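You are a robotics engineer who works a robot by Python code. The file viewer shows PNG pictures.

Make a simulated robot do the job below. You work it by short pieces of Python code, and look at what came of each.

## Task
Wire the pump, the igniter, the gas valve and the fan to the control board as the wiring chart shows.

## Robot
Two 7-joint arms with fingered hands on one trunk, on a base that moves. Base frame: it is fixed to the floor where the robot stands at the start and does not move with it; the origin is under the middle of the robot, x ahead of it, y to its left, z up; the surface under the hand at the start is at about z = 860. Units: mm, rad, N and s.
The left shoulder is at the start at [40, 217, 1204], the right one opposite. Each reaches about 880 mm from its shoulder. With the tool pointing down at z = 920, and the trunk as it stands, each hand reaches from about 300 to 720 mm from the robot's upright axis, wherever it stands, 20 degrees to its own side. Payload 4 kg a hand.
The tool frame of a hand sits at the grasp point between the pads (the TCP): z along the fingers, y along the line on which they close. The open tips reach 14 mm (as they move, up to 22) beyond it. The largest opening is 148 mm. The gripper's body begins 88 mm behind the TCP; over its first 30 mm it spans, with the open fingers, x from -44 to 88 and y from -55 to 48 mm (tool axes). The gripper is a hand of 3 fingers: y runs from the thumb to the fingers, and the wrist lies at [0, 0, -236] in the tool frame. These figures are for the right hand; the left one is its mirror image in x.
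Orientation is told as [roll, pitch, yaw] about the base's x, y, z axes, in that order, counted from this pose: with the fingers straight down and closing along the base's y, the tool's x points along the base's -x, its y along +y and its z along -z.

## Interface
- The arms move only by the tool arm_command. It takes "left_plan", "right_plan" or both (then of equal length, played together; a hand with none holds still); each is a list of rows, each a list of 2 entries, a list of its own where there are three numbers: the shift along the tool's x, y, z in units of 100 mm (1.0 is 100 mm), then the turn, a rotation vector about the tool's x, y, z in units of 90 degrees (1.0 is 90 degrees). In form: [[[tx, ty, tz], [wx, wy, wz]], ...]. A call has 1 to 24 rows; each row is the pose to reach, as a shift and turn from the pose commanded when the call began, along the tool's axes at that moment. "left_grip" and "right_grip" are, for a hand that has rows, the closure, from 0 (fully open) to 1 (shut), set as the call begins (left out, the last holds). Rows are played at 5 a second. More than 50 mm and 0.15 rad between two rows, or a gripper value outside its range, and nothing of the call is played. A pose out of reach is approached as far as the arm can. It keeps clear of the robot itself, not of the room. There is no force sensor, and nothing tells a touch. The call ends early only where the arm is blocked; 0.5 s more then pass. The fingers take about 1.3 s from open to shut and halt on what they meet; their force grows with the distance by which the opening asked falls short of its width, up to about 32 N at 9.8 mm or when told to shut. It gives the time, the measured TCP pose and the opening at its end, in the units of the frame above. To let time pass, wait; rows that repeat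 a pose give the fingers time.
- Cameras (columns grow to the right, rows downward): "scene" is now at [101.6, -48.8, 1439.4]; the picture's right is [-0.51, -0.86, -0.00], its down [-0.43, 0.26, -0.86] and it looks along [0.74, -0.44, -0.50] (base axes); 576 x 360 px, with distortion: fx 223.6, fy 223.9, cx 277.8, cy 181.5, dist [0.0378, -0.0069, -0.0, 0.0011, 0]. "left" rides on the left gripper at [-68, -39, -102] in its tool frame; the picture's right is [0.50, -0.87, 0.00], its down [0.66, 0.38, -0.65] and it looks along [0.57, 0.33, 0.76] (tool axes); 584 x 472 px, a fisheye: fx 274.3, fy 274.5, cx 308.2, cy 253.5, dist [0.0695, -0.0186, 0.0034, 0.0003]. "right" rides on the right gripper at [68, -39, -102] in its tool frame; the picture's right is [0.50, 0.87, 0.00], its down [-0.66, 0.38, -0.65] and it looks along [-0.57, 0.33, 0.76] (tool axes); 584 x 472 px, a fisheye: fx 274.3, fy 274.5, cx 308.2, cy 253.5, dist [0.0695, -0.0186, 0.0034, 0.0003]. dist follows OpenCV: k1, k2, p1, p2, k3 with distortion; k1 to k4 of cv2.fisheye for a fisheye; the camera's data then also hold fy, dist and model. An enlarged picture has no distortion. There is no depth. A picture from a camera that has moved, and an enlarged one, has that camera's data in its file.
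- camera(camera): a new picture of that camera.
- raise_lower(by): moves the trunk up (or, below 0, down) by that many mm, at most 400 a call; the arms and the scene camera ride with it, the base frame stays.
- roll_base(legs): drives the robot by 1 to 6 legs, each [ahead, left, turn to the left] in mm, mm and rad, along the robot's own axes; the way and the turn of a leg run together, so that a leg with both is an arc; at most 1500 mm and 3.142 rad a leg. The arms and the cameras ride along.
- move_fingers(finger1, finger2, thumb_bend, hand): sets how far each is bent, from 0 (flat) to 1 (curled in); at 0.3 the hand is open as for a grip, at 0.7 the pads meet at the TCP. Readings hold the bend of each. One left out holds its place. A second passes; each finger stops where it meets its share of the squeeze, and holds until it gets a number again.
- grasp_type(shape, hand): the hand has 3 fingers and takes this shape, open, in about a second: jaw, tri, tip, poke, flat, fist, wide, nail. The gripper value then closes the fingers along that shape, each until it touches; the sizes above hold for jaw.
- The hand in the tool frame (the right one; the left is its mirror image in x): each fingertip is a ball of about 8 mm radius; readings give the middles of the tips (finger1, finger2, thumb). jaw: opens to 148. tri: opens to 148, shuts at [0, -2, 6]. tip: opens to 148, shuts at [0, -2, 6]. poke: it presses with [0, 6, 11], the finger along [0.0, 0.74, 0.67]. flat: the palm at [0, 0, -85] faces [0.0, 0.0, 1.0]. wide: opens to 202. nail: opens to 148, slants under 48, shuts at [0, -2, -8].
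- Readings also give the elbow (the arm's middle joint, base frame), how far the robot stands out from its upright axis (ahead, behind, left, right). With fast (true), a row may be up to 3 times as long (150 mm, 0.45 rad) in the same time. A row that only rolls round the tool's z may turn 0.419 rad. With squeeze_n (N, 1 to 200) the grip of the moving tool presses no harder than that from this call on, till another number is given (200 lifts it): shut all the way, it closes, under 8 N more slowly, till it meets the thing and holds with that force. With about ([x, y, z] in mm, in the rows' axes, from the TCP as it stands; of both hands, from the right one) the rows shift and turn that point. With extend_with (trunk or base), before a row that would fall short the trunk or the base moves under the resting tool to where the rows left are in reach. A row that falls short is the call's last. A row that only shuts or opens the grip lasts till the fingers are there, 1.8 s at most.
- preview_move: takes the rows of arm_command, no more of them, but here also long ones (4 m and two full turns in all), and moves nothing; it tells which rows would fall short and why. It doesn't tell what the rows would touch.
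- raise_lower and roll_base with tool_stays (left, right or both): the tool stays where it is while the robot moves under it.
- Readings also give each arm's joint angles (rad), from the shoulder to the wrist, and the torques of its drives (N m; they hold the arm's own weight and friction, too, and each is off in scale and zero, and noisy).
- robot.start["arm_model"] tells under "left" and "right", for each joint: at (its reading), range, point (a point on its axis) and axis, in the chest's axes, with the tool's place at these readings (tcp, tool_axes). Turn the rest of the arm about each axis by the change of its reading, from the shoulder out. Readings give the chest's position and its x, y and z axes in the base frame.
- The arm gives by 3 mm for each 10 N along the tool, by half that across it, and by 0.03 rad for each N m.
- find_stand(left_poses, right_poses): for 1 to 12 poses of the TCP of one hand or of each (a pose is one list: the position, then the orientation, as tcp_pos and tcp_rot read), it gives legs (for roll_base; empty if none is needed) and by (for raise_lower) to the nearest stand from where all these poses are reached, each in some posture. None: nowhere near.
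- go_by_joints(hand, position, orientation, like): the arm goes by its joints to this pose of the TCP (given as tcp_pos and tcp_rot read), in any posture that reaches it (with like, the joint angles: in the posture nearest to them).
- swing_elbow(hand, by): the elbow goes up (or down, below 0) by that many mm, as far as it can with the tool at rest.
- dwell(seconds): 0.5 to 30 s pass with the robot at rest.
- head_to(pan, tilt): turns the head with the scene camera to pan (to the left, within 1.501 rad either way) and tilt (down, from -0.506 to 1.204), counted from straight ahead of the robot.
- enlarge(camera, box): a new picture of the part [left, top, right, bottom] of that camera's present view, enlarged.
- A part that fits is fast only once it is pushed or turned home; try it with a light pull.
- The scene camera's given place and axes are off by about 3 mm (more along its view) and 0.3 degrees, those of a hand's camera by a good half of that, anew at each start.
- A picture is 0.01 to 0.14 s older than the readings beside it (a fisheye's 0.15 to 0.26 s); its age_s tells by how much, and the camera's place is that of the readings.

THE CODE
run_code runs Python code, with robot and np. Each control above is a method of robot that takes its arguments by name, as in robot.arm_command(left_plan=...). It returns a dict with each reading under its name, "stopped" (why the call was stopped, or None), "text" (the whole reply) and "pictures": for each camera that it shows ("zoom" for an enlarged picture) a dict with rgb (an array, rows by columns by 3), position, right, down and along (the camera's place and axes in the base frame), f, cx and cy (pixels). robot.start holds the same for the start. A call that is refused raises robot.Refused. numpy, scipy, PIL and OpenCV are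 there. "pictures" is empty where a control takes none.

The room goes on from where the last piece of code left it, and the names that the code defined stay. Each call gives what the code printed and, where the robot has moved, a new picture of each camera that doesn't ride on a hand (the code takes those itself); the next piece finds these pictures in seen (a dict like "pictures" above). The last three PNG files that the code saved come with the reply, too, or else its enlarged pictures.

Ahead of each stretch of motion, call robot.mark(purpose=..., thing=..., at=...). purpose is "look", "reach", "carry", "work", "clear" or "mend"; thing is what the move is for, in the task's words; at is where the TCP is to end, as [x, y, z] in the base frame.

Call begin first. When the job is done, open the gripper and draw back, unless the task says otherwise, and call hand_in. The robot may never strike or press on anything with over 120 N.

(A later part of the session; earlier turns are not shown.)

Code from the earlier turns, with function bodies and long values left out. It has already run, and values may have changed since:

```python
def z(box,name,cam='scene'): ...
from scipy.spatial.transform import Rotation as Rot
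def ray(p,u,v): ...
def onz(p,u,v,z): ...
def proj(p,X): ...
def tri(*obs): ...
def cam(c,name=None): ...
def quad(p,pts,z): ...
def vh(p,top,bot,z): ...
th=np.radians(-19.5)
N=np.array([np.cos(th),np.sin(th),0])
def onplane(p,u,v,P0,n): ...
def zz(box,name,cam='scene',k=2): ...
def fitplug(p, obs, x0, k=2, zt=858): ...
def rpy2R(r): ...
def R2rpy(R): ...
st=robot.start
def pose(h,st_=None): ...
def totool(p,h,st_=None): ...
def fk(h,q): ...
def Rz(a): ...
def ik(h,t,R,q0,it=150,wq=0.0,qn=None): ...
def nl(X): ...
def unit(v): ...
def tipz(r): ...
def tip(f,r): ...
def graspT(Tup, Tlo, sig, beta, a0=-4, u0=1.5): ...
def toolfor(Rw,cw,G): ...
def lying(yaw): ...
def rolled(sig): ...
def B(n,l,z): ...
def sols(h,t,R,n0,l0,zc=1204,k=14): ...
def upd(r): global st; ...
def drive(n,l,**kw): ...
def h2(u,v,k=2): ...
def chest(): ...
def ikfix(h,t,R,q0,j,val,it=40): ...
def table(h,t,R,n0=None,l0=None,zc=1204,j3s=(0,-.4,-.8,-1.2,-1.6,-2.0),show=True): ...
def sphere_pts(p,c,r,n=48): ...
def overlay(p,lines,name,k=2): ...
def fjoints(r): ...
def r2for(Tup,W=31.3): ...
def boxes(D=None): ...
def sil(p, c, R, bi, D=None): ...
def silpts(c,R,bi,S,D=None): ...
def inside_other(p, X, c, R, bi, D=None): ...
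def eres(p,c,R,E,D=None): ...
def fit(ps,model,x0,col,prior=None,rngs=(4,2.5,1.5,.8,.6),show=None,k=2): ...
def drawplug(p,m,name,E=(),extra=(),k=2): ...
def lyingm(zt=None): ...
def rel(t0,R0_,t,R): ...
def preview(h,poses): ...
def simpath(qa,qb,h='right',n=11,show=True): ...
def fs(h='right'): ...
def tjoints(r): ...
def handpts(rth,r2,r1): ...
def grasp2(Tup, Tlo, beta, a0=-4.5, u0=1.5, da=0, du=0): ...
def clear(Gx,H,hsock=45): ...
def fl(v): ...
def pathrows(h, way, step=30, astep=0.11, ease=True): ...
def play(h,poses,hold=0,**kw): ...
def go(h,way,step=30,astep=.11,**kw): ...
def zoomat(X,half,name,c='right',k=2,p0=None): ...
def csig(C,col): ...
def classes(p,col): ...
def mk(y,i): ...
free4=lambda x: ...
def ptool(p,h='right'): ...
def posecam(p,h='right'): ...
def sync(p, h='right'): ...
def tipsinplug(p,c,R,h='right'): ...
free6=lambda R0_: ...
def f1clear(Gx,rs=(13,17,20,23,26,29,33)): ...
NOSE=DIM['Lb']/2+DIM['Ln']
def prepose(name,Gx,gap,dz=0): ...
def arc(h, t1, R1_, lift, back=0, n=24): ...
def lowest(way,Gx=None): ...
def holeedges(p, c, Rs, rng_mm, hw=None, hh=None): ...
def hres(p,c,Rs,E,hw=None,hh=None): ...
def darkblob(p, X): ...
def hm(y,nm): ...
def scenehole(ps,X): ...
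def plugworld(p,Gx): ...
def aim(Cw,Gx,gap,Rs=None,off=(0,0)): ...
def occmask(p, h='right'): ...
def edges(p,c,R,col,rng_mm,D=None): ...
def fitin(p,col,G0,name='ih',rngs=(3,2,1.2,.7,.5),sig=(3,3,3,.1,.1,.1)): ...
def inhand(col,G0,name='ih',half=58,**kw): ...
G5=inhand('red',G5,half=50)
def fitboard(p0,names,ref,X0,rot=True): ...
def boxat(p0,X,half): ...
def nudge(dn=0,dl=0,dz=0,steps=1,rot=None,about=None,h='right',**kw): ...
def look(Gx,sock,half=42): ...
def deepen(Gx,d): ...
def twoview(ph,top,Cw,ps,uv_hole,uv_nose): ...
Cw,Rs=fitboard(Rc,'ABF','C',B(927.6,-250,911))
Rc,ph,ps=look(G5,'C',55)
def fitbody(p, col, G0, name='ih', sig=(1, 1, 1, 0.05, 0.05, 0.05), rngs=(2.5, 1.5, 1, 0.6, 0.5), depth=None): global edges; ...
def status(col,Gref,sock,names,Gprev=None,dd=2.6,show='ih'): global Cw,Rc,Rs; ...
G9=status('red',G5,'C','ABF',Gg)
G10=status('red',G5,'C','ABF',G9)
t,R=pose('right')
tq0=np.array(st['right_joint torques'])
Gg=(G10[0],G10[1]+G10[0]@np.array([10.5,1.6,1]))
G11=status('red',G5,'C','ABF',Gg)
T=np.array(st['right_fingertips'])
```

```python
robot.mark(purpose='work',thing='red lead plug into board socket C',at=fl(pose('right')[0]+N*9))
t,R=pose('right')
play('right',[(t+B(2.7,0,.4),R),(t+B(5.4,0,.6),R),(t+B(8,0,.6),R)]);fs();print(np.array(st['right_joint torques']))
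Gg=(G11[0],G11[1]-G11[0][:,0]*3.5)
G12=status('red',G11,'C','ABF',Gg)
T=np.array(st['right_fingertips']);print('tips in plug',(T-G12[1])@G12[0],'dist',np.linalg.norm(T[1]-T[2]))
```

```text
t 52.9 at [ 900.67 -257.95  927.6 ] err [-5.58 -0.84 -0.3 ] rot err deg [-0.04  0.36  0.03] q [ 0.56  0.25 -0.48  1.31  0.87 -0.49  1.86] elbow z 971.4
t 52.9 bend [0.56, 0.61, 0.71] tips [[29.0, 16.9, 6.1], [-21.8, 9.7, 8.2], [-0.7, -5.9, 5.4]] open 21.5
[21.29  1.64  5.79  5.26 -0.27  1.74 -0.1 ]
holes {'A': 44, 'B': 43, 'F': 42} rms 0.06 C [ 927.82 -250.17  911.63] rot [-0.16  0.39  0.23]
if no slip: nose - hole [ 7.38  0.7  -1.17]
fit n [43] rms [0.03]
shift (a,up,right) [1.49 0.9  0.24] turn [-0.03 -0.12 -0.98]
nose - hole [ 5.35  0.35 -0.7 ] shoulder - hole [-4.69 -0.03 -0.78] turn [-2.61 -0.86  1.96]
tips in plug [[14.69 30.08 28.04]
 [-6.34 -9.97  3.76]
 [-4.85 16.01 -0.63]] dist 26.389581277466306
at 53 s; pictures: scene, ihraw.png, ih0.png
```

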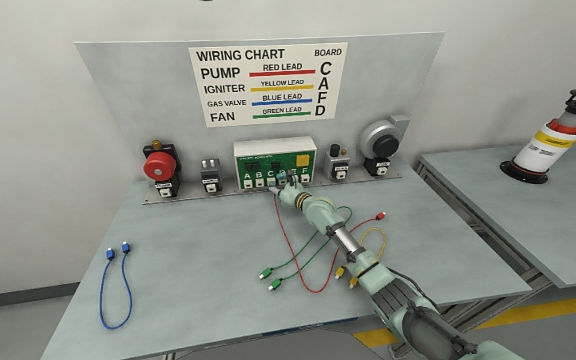

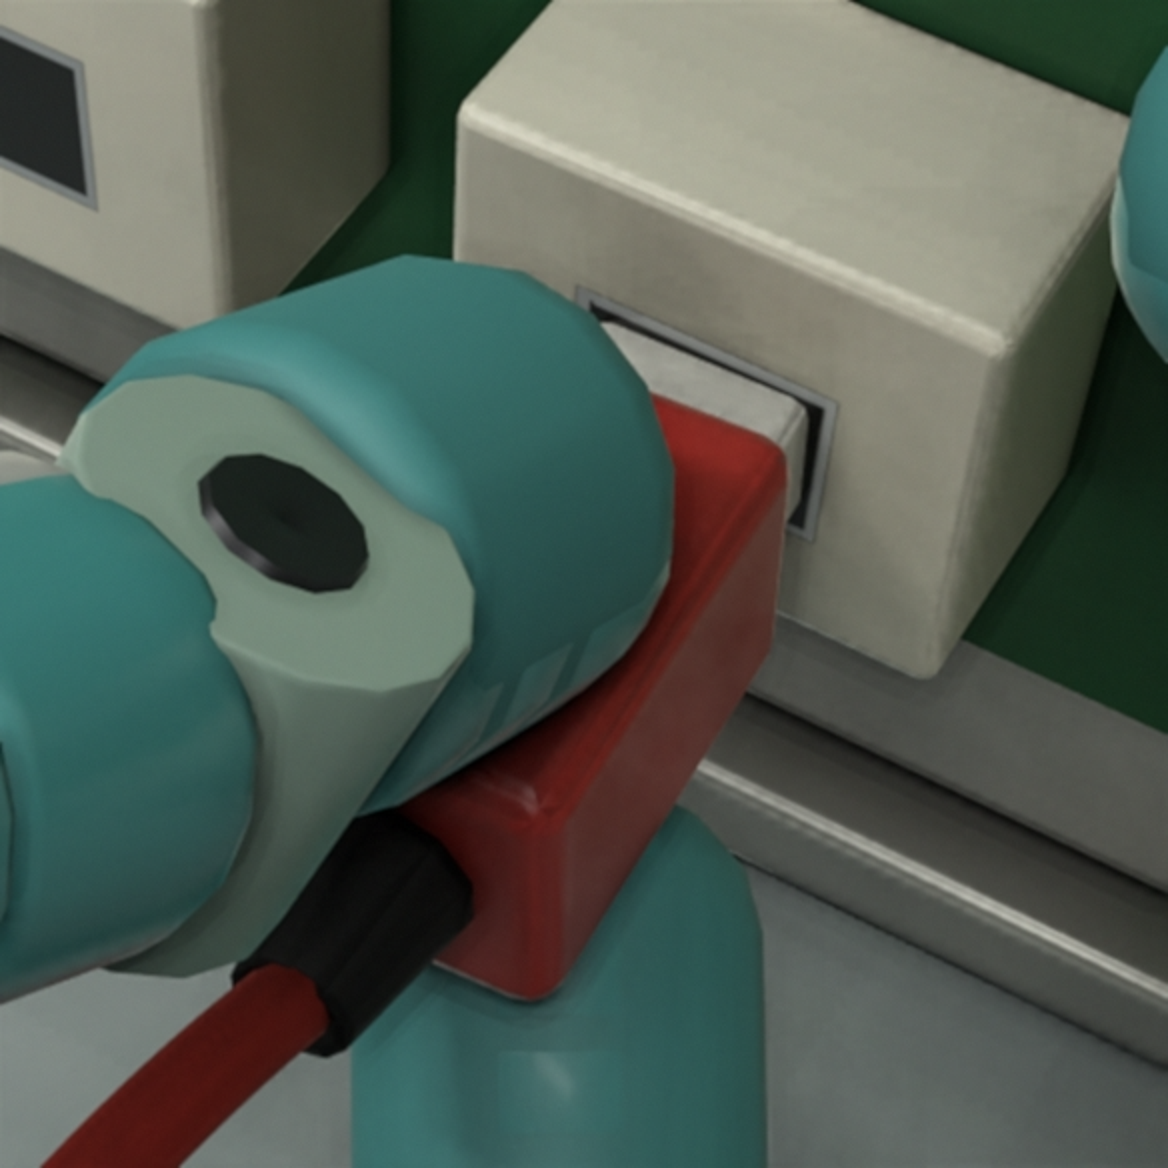

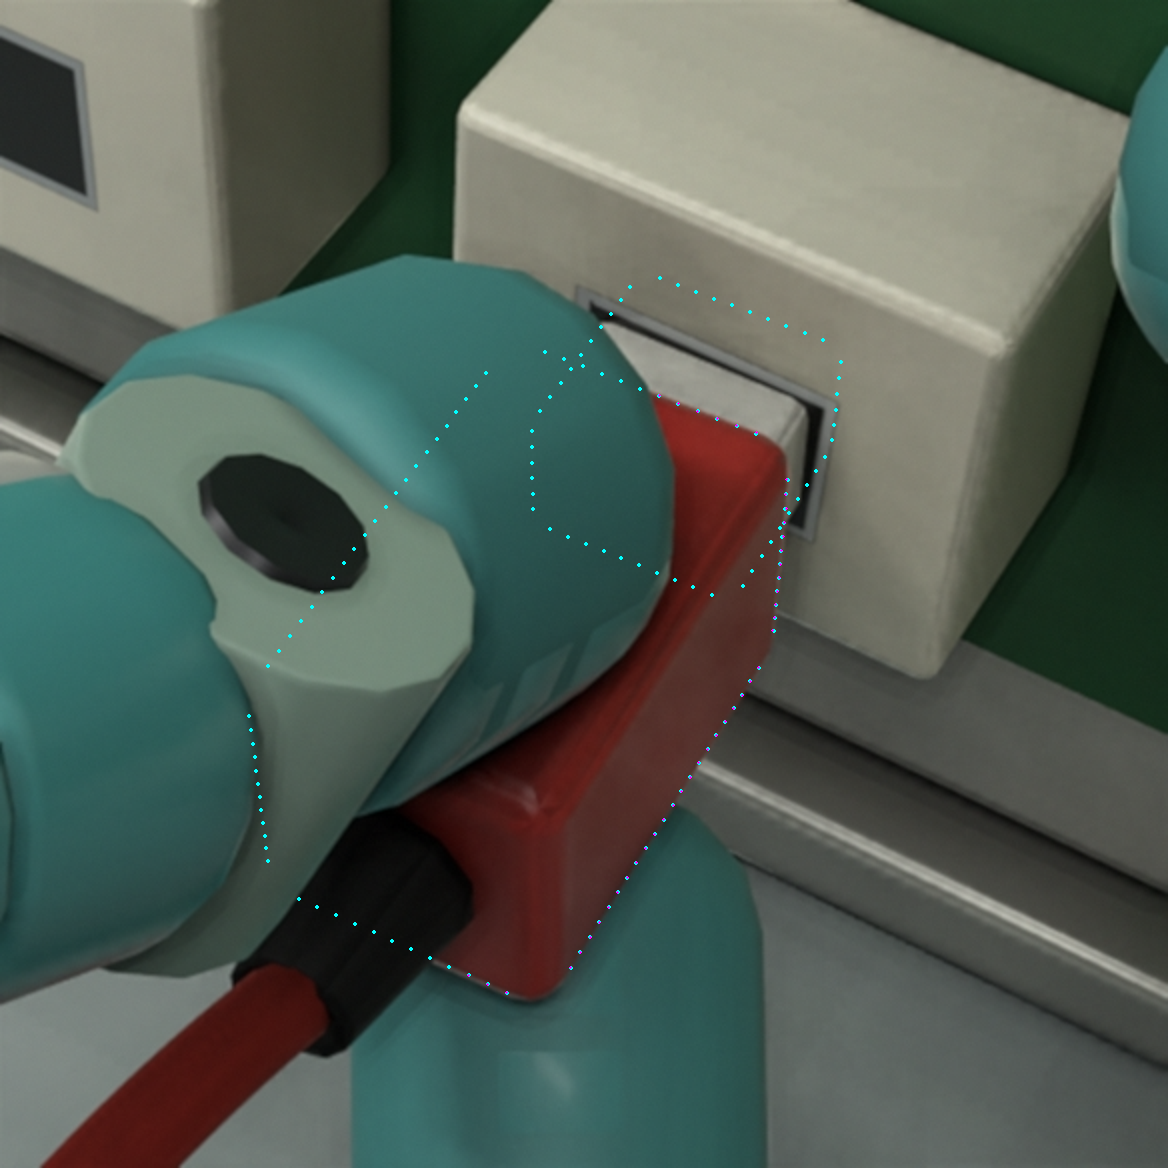

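```python
nose=G12[1]+G12[0][:,0]*(NOSE-2)
t,R=pose('right');a_=t+R@nose;out=[]
for s_,dn in((.5,0),(1,0),(1,1.5),(1,3.5)):
    Q=Rot.from_rotvec(Rz(th)@np.radians([3.0,.7,-2])*s_).as_matrix();out.append((a_+Q@(t-a_)+N*dn,Q@R))
play('right',out);fs();print(np.array(st['right_joint torques']))
G13=status('red',G11,'C','ABF',G12)
T=np.array(st['right_fingertips']);print('tips in plug',(T-G13[1])@G13[0],'dist',np.linalg.norm(T[1]-T[2]))
```

```text
t 54.1 at [ 906.36 -257.84  927.1 ] err [ 2.25 -0.08 -0.47] rot err deg [0.13 0.39 0.16] q [ 0.56  0.21 -0.43  1.29  0.84 -0.49  1.89] elbow z 967.4
t 54.1 bend [0.56, 0.62, 0.71] tips [[29.0, 16.9, 6.1], [-19.6, 12.7, 6.7], [0.2, -6.9, 4.2]] open 22.0
[18.86  1.27  5.05  5.95 -0.24  1.29 -0.02]
holes {'A': 43, 'B': 43, 'F': 42} rms 0.06 C [ 927.73 -250.24  910.69] rot [-0.06  0.38  0.2 ]
if no slip: nose - hole [13.29  0.32 -1.89]
fit n [40] rms [0.15]
shift (a,up,right) [-2.86 -1.9   0.01] turn [-2.25  2.63  1.33]
nose - hole [ 8.31  1.07 -2.8 ] shoulder - hole [-1.72  0.57 -2.94] turn [-2.07 -1.23  2.62]
tips in plug [[16.94 30.45 30.05]
 [-3.49 -7.51  7.21]
 [-2.49 19.5   0.01]] dist 27.97230773461496
at 54 s; pictures: scene, ihraw.png, ih0.png
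```

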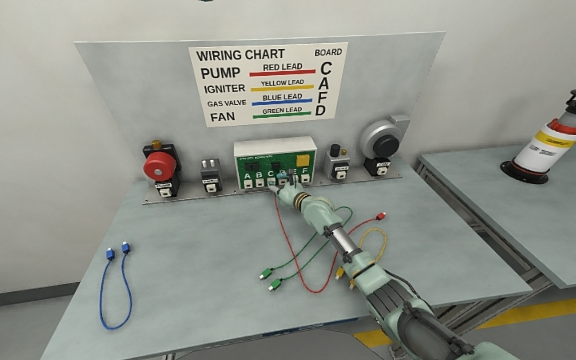

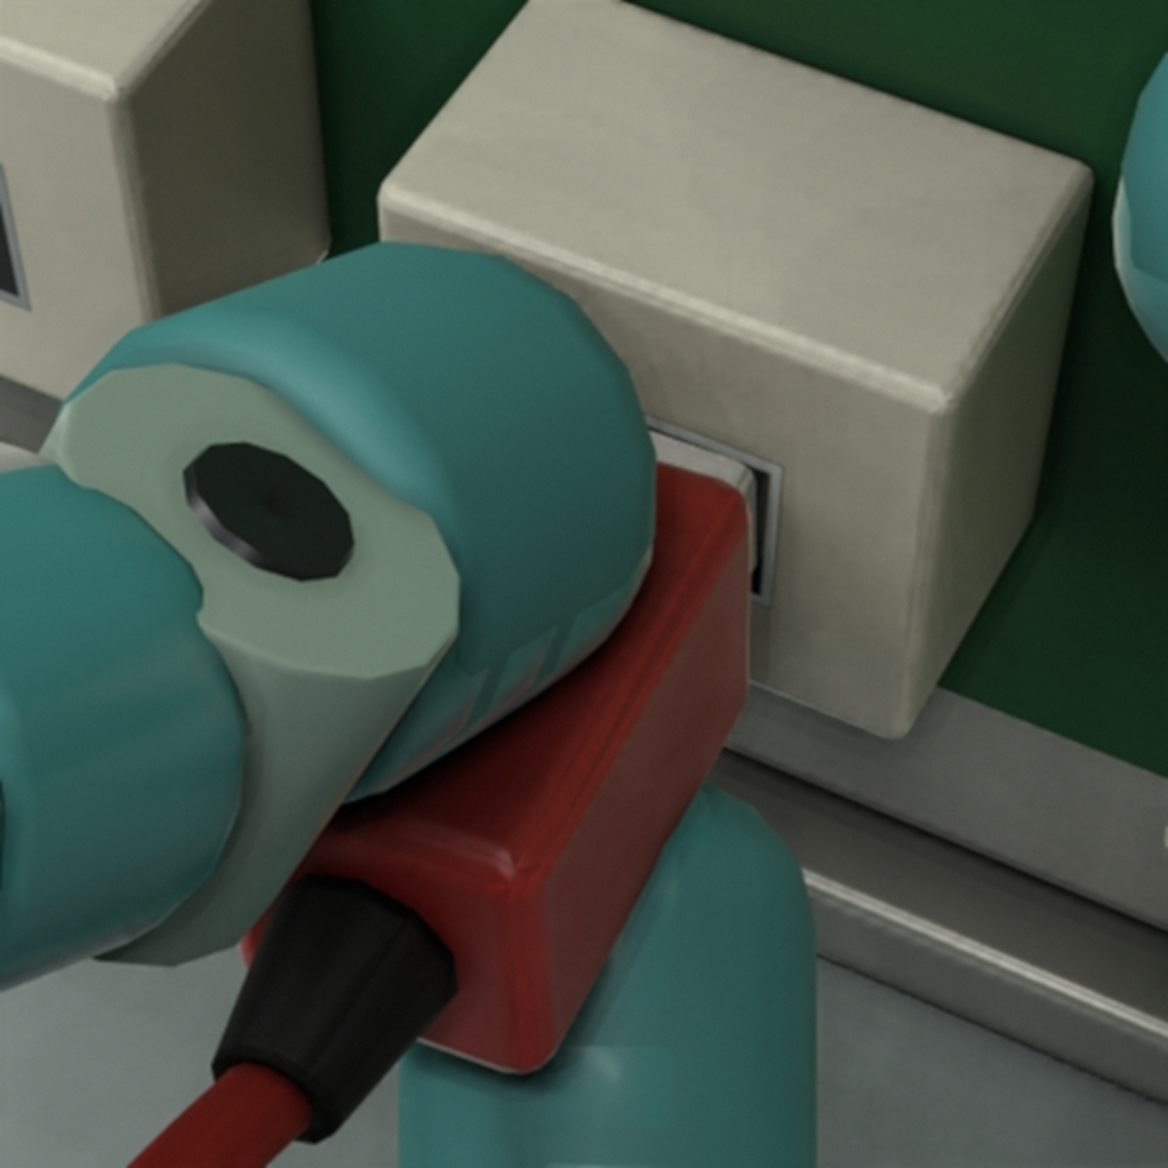

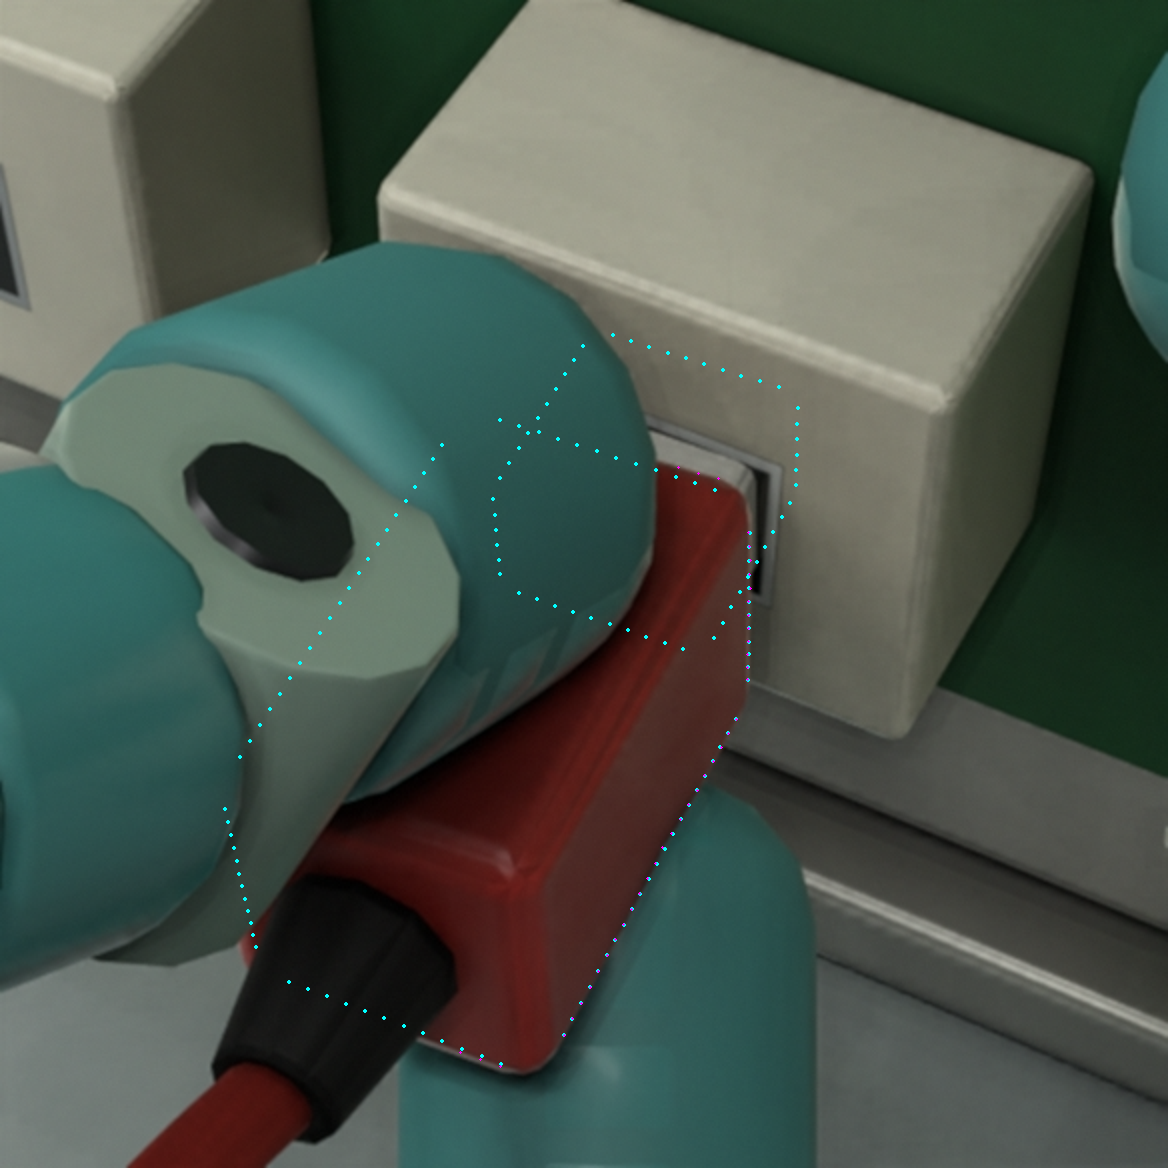

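```python
RX=Rot.from_euler('x',np.pi/2).as_matrix()
def insock(col,Cw,Rs,d0,name='ih',x0=None,half=52,fingers=True,rngs=(2.5,1.5,1,.6,.5),p=None):
    # plug pose with its axis through the hole: x = depth of the nose, offset left, up, turns (n,l,z)
    def model(x):
        R=Rot.from_rotvec(Rs@x[3:6]).as_matrix()@Rs@RX;return Cw+Rs[:,1]*x[1]+Rs[:,2]*x[2]+R[:,0]*(x[0]-NOSE),R
    x0=np.r_[d0,0,0,0,0,0] if x0 is None else x0
    if p is None: p=zoomat(model(x0)[0]+N*4,half,name+'raw','right',p0=Rc)
    p={k:v for k,v in p.items() if k[0]!='_'}
    if fingers: p['occ']=occmask(ptool(p))
    global edges
    old=edges;edges=lambda *a,**k:[e_ for e_ in old(*a,**k) if e_[0]==0]
    try: x=fit([p],model,x0,col,rngs=rngs,show=name,prior=lambda y:np.r_[y[1]*.6,y[2]*1.2,y[3:]*1.5])
    finally: edges=old
    c,R=model(x);t,Rt_=posecam(p) if fingers else pose('right')
    print('depth %.1f off'%x[0],x[1:3],'turn',np.degrees(x[3:]),'tips (a,up,right)',((np.array(st['right_fingertips'])@Rt_.T+t-c)@R).ravel())
    return x,(Rt_.T@R,Rt_.T@(c-t))
x_,Gs=insock('red',Cw,Rs,5.5,x0=np.r_[5.5,0,0,np.radians([-3,-1,3])])
```

```text
fit n [40] rms [0.08]
depth 5.8 off [-0.32  0.04] turn [-2.79  1.05  3.17] tips (a,up,right) [16.43 29.11 30.02 -2.24 -9.36  6.54 -2.24 17.75 -0.34]
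at 54 s; pictures: ihraw.png, ih0.png
```

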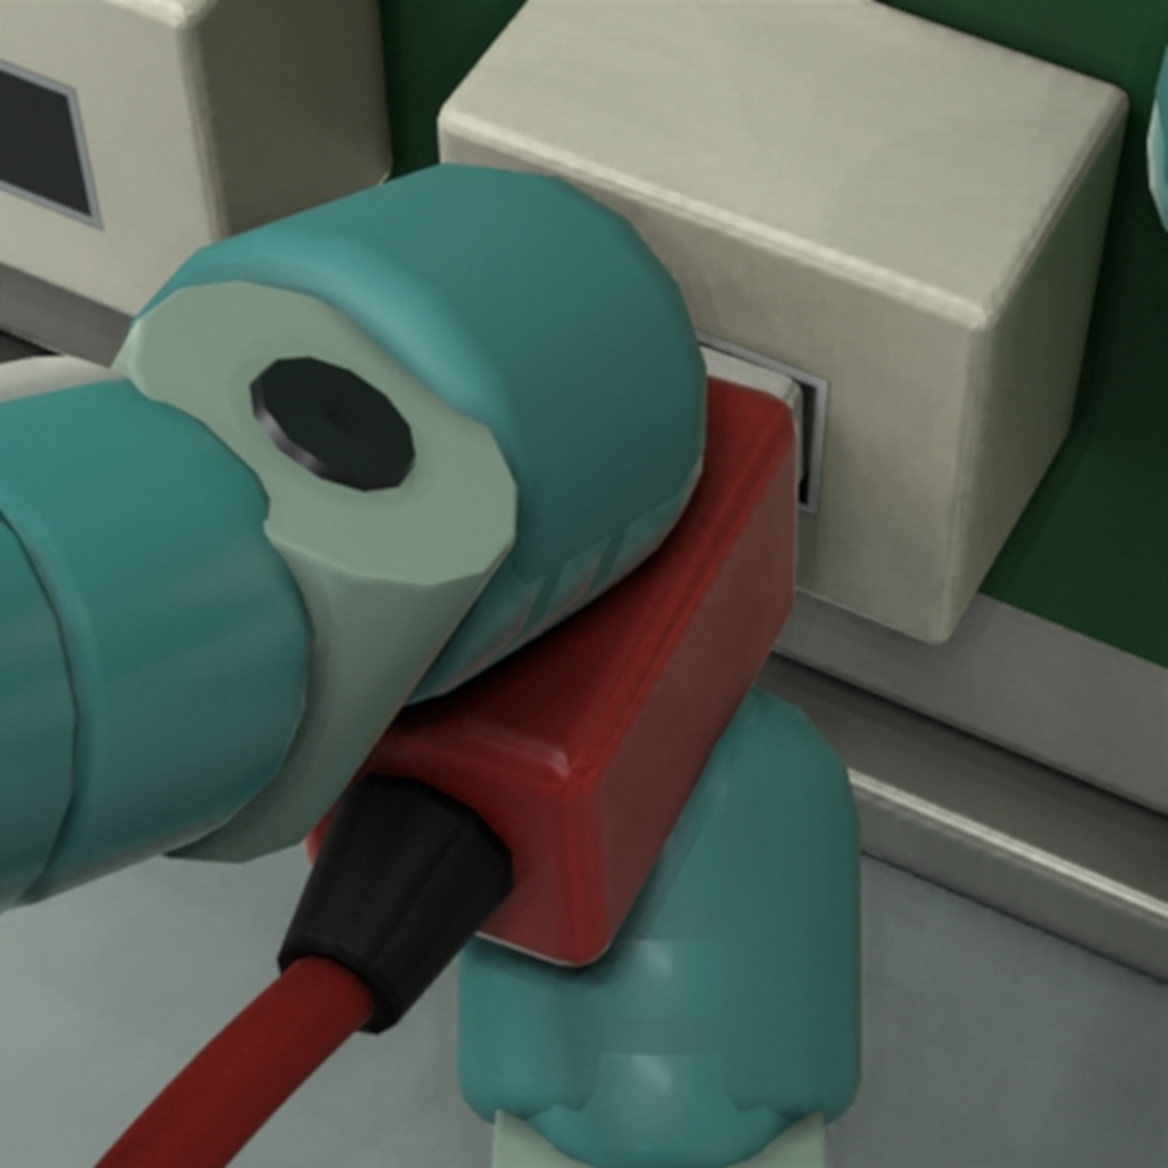

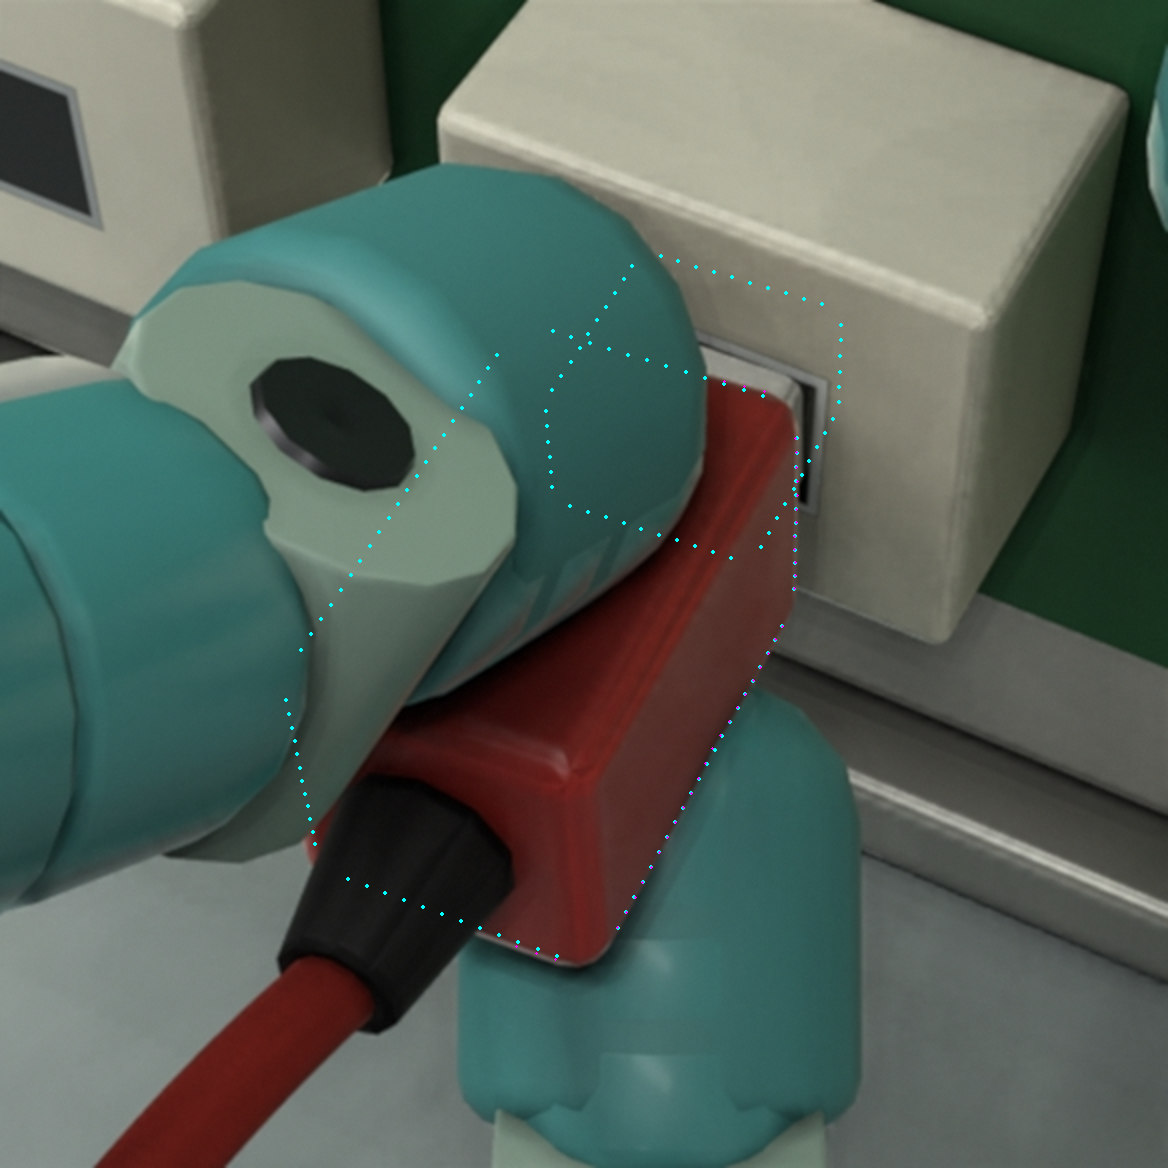

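```python
Tup2=np.array([0,-6,4.8]);Tlo2=np.array([-20.8,11.2,7.3])
Gp=grasp2(Tup2,Tlo2,np.radians(61),a0=-6.3,u0=0.3,da=1.5,du=0)
Gp=(Gp[0],Gp[1]-Gp[0][:,1]*4.2)     # as the hand camera sees it
print('tips',((np.array([Tup2,Tlo2])-Gp[1])@Gp[0]));f1clear(Gp,(26,30,33.6))
print('turn from now',np.degrees(Rz(-th)@Rot.from_matrix(aim(Cw,Gp,-5.5,Rs)[1]@posecam(Rc)[1].T).as_rotvec()),'shift',nl(aim(Cw,Gp,-5.5,Rs)[0]-posecam(Rc)[0]))
lowest([aim(Cw,Gp,-5.5,Rs)])
robot.mark(purpose='mend',thing='red lead plug, half in socket C: grip anew',at=fl(aim(Cw,Gp,-5.5,Rs)[0]))
upd(robot.move_fingers(finger1=0.58,finger2=0.56,hand='right'));fs();print(np.array(st['right_joint torques']))
Rc=robot.camera(camera='right')['pictures']['right'];Cw,Rs=fitboard(Rc,'ABF','C',Cw)
x_,Gs=insock('red',Cw,Rs,5.5)
```

```text
tips [[-5.55 17.73  0.3 ]
 [-7.05 -9.33  0.3 ]]
wrist elevation 8.1, lean 60.8
26 tip [10.23 21.98 24.84] face, own, next housing [7.87 5.03 2.12]
30 tip [12.24 23.26 28.06] face, own, next housing [5.86 8.11 1.94]
33.6 tip [14.04 24.41 30.95] face, own, next housing [ 4.06 11.11  2.91]
turn from now [12.5   0.63 -0.57] shift [-4.68  0.81 -1.09]
lowest (np.float64(11.165398551950375), 'f2pip') foremost (np.float64(932.8613165249263), 'f1tip')
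t 55.2 bend [0.57, 0.56, 0.7] tips [[27.9, 15.8, 5.4], [-28.6, 16.0, 7.9], [0.2, -6.6, 5.0]] open 21.0
[15.86  0.41  3.31  5.82  0.11  0.6   0.13]
holes {'A': 43, 'B': 42, 'F': 42} rms 0.06 C [ 927.34 -249.64  911.9 ] rot [-0.11  0.32  0.12]
fit n [39] rms [0.07]
depth 5.4 off [-0.33  0.03] turn [-1.56 -0.42  3.06] tips (a,up,right) [ 19.87  31.08  28.18   0.12 -16.76   5.37   3.08  19.3   -0.94]
at 55 s; pictures: scene, ihraw.png, ih0.png
```

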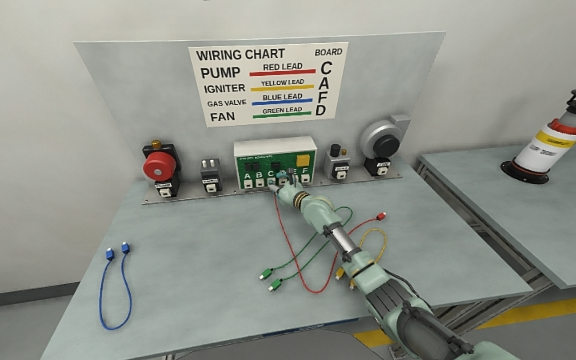

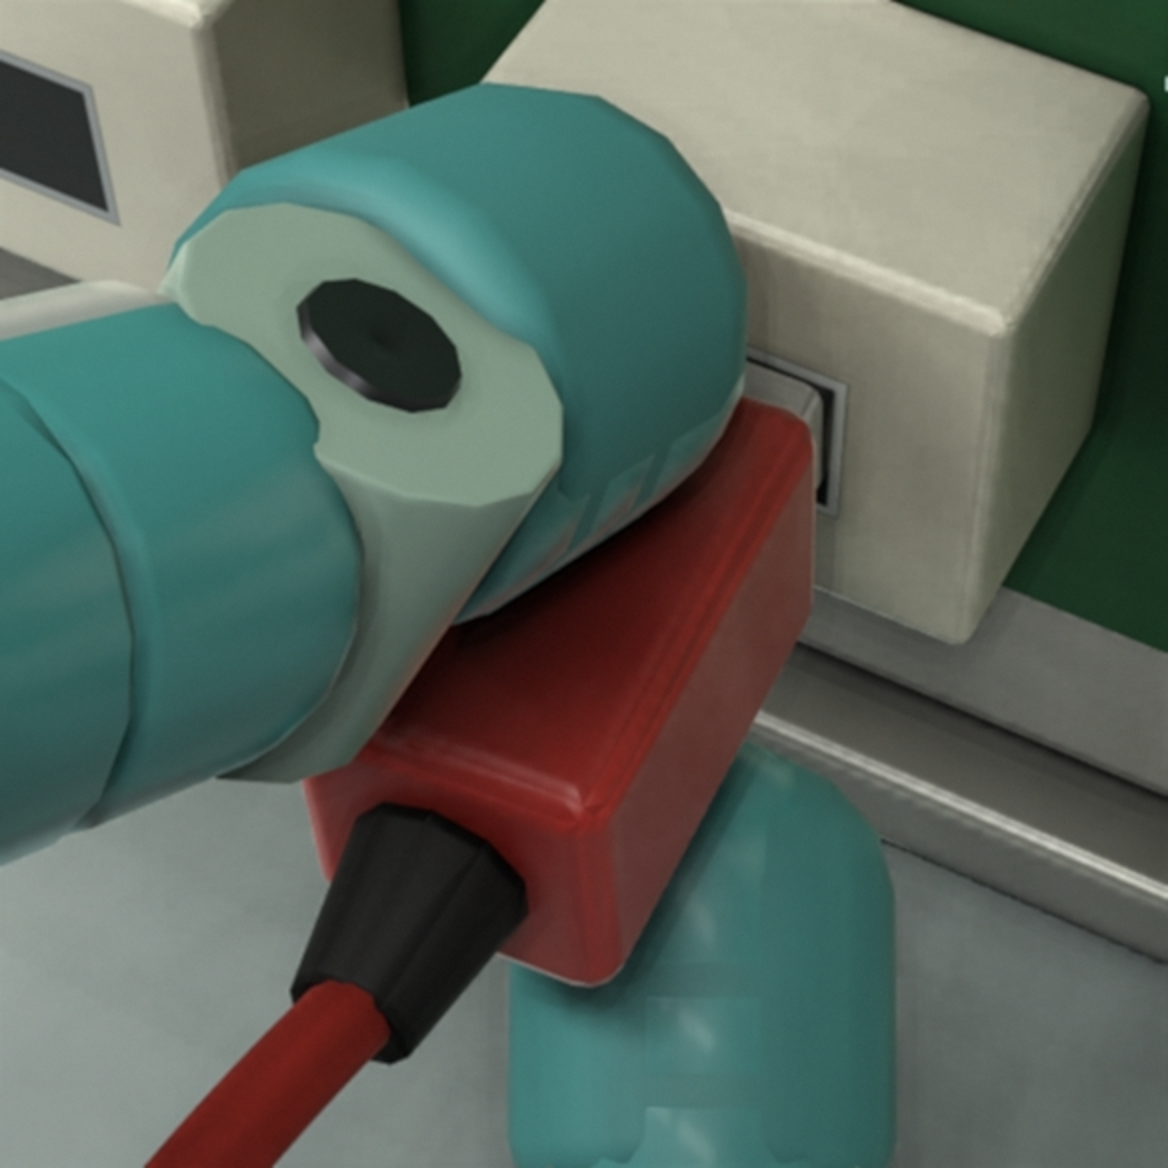

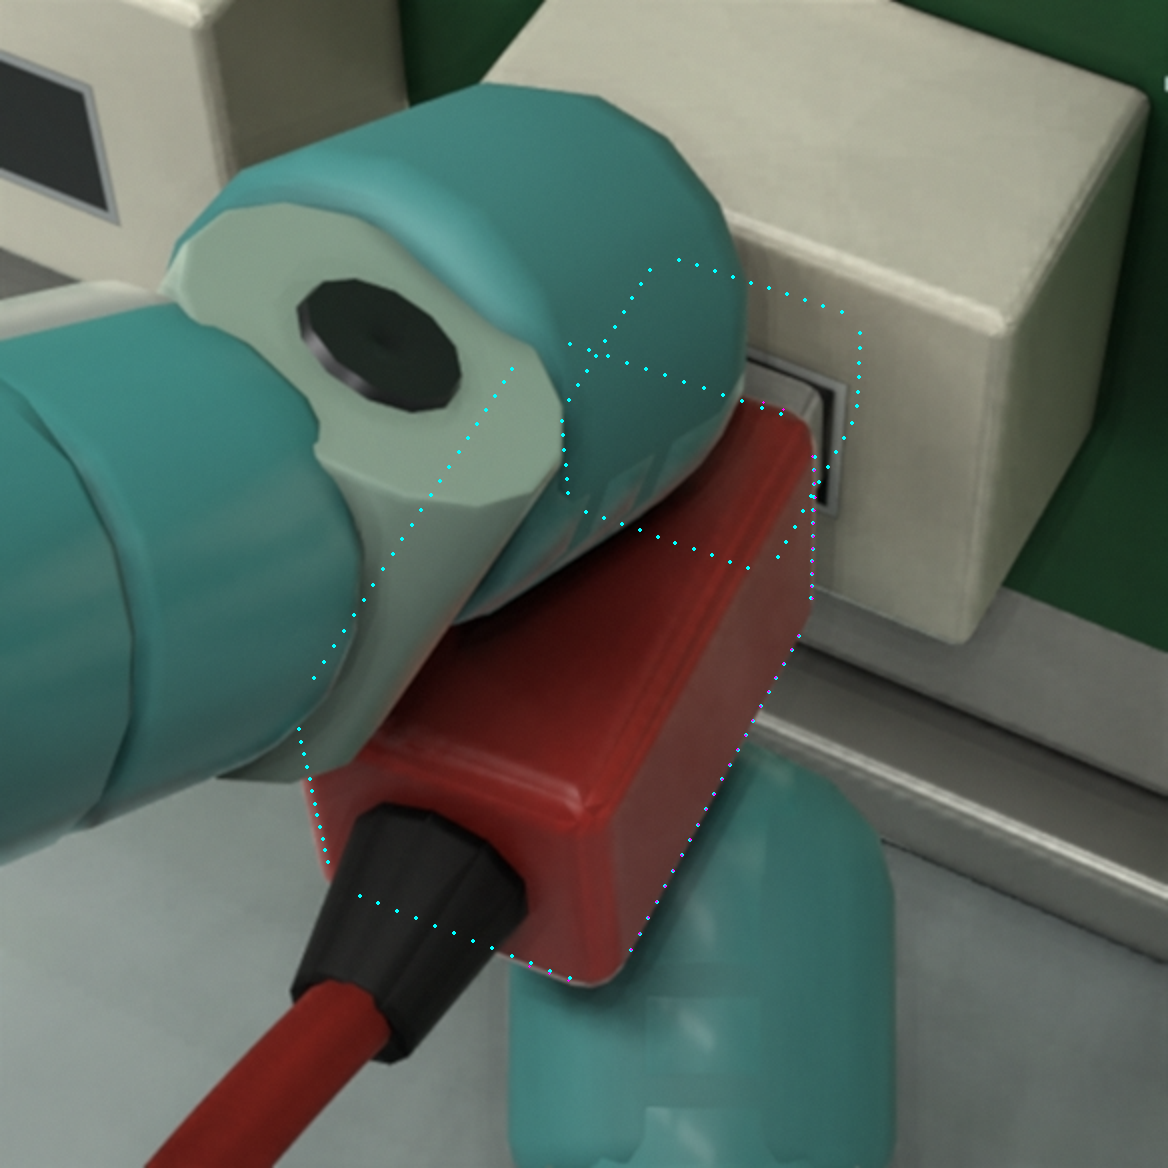

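```python
sync(Rc)
t1,R1_=aim(Cw,Gp,-5.4,Rs,off=(-.9,1.2))
go('right',[(t1,R1_)],step=5,astep=.06);fs();print(np.array(st['right_joint torques']))
upd(robot.move_fingers(finger2=0.78,hand='right'));fs();print(np.array(st['right_joint torques']))
Rc=robot.camera(camera='right')['pictures']['right'];Cw,Rs=fitboard(Rc,'ABF','C',Cw)
x_,Gs=insock('red',Cw,Rs,5.5)
```

```text
t 57.5 at [ 901.62 -256.44  927.3 ] err [-0.57  0.95 -0.45] rot err deg [-0.1   0.02 -0.08] q [ 0.54  0.26 -0.5   1.27  1.04 -0.3   1.84] elbow z 968.9
t 57.5 bend [0.57, 0.57, 0.69] tips [[27.9, 15.8, 5.4], [-27.9, 15.8, 6.4], [-0.5, -6.8, 4.7]] open 21.4
[15.59  0.69  3.52  5.72  0.13  0.69  0.08]
t 58.9 bend [0.57, 0.62, 0.7] tips [[27.9, 15.8, 5.4], [-19.6, 11.9, 6.3], [-0.6, -8.1, 6.1]] open 21.7
[18.01  1.31  4.39  6.6   0.22  1.25 -0.01]
holes {'A': 44, 'B': 30, 'F': 42} rms 0.05 C [ 927.46 -248.75  910.9 ] rot [0.02 0.43 0.18]
fit n [48] rms [0.06]
depth 5.7 off [-0.    0.17] turn [-0.11  3.5   3.66] tips (a,up,right) [  8.21  24.02  30.69  -7.69 -10.09   1.43  -7.21  17.22  -2.47]
at 59 s; pictures: scene, ihraw.png, ih0.png
```

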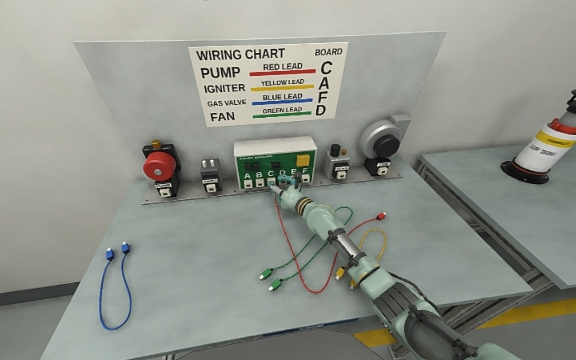

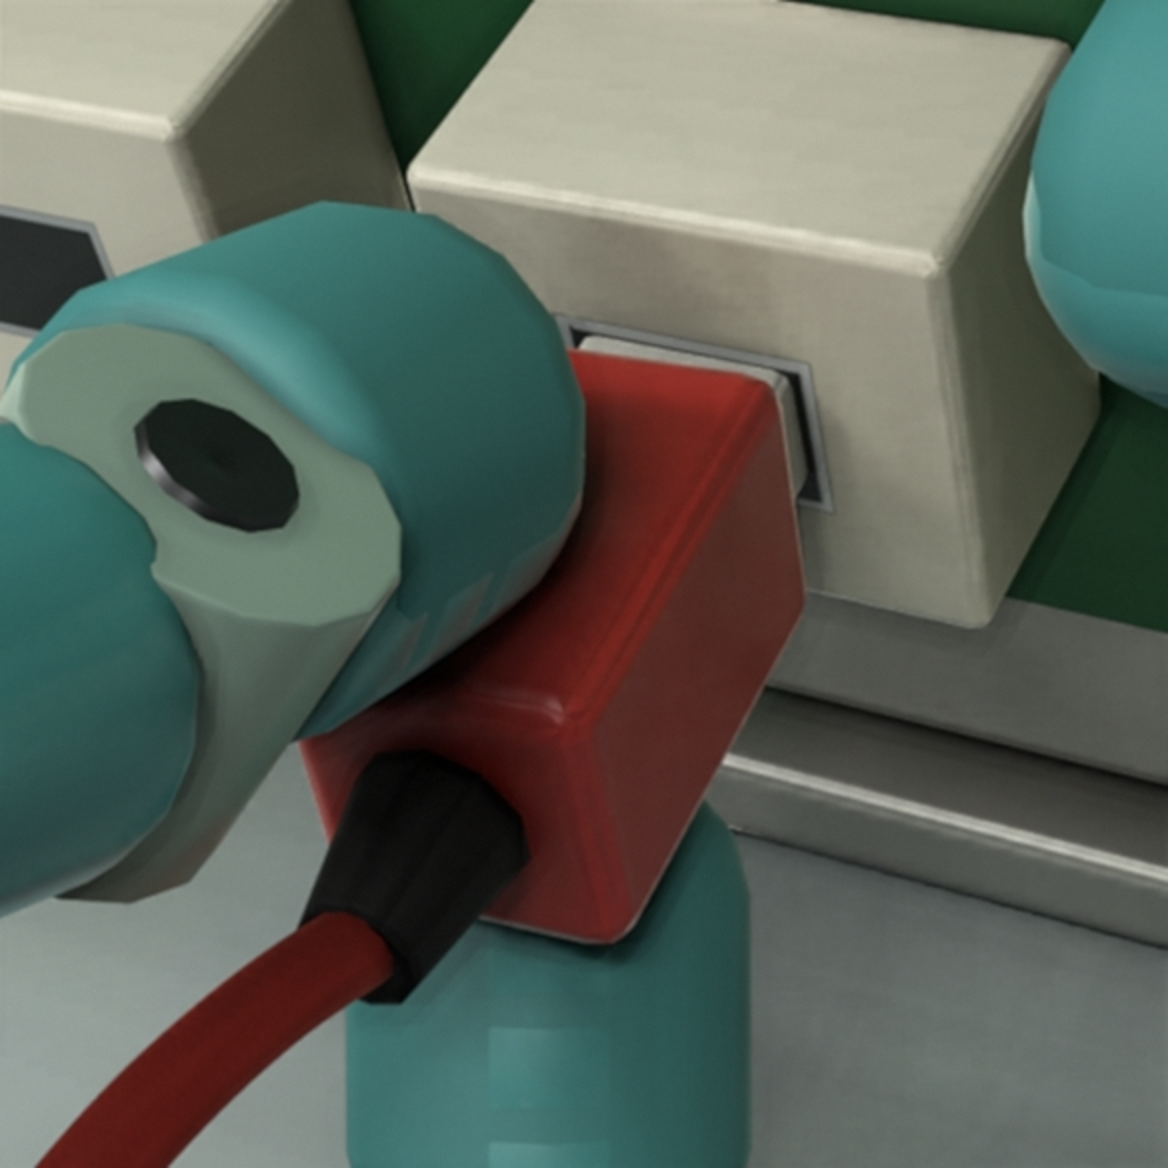

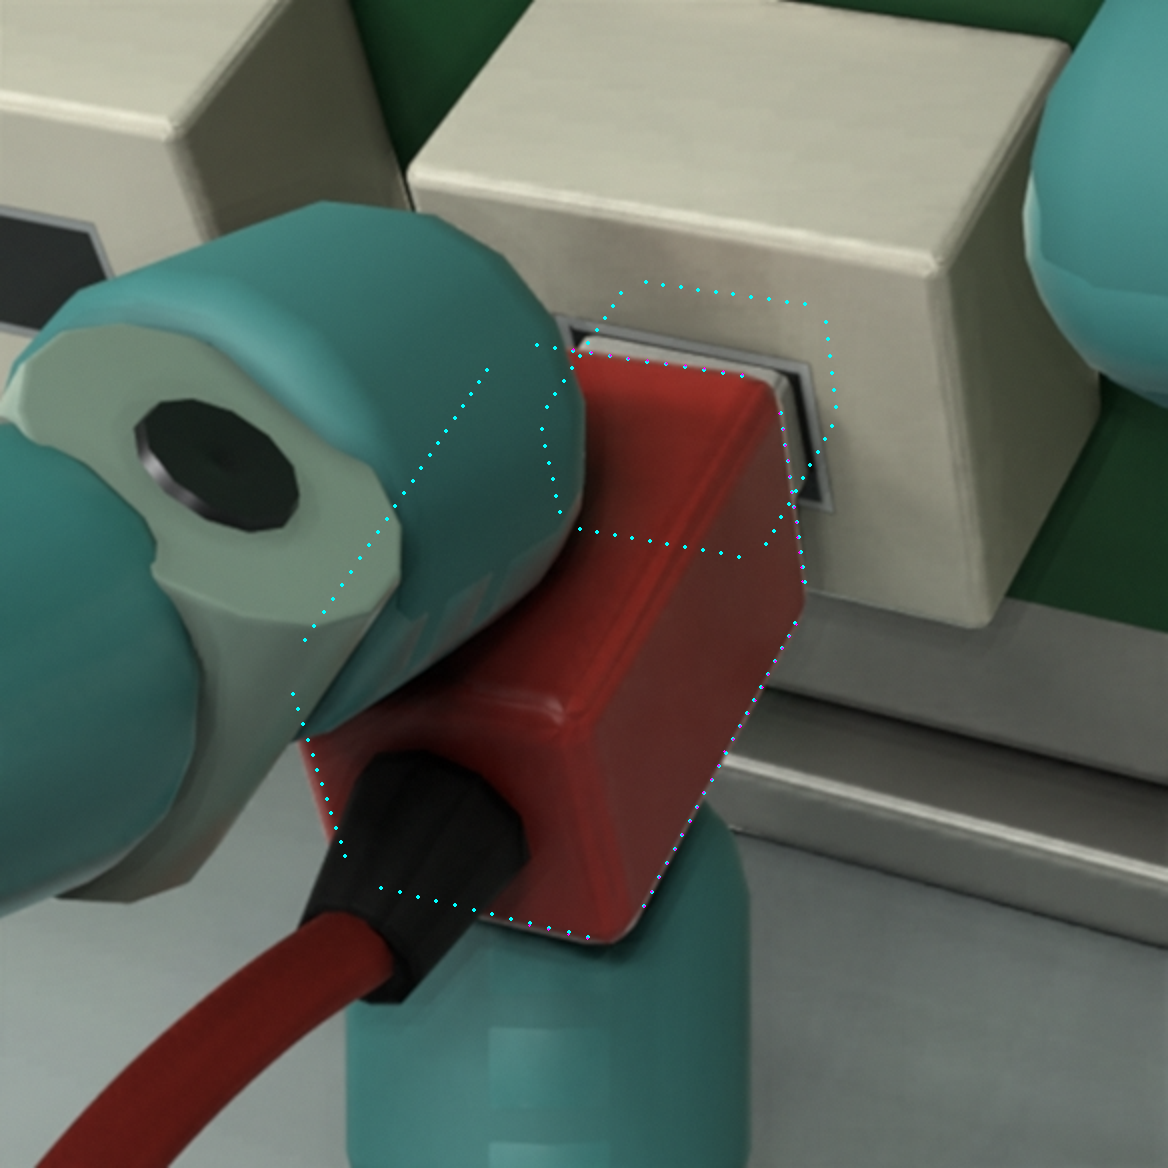

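```python
robot.mark(purpose='work',thing='red lead plug into board socket C',at=fl(pose('right')[0]+N*6))
t,R=pose('right')
play('right',[(t+B(0,1.7,-2.2),R),(t+B(3,1.7,-2.2),R),(t+B(6,1.7,-2.2),R),(t+B(9,1.7,-2.2),R)]);fs();print(np.array(st['right_joint torques']))
Rc=robot.camera(camera='right')['pictures']['right'];Cw,Rs=fitboard(Rc,'ABF','C',Cw)
x_,Gs=insock('red',Cw,Rs,8,rngs=(3.5,2.5,1.5,1,.6,.5))
```

```text
t 60.3 at [ 904.33 -254.53  925.3 ] err [-5.4   0.11  1.6 ] rot err deg [0.12 0.17 0.04] q [ 0.57  0.26 -0.55  1.22  1.1  -0.26  1.81] elbow z 974.0
t 60.3 bend [0.57, 0.64, 0.7] tips [[27.9, 15.8, 5.4], [-19.1, 8.2, 4.6], [0.3, -8.7, 6.6]] open 22.7
[20.67  1.62  5.76  4.75 -0.03  1.55 -0.04]
holes {'A': 44, 'B': 21, 'F': 42} rms 0.04 C [ 927.32 -248.6   911.96] rot [0.01 0.57 0.27]
fit n [47] rms [0.05]
depth 5.8 off [0.09 0.68] turn [-0.35  4.11 -2.43] tips (a,up,right) [15.97 22.18 29.22 -5.25 -9.27  0.44 -2.36 16.23 -2.28]
at 60 s; pictures: scene, ihraw.png, ih0.png
```

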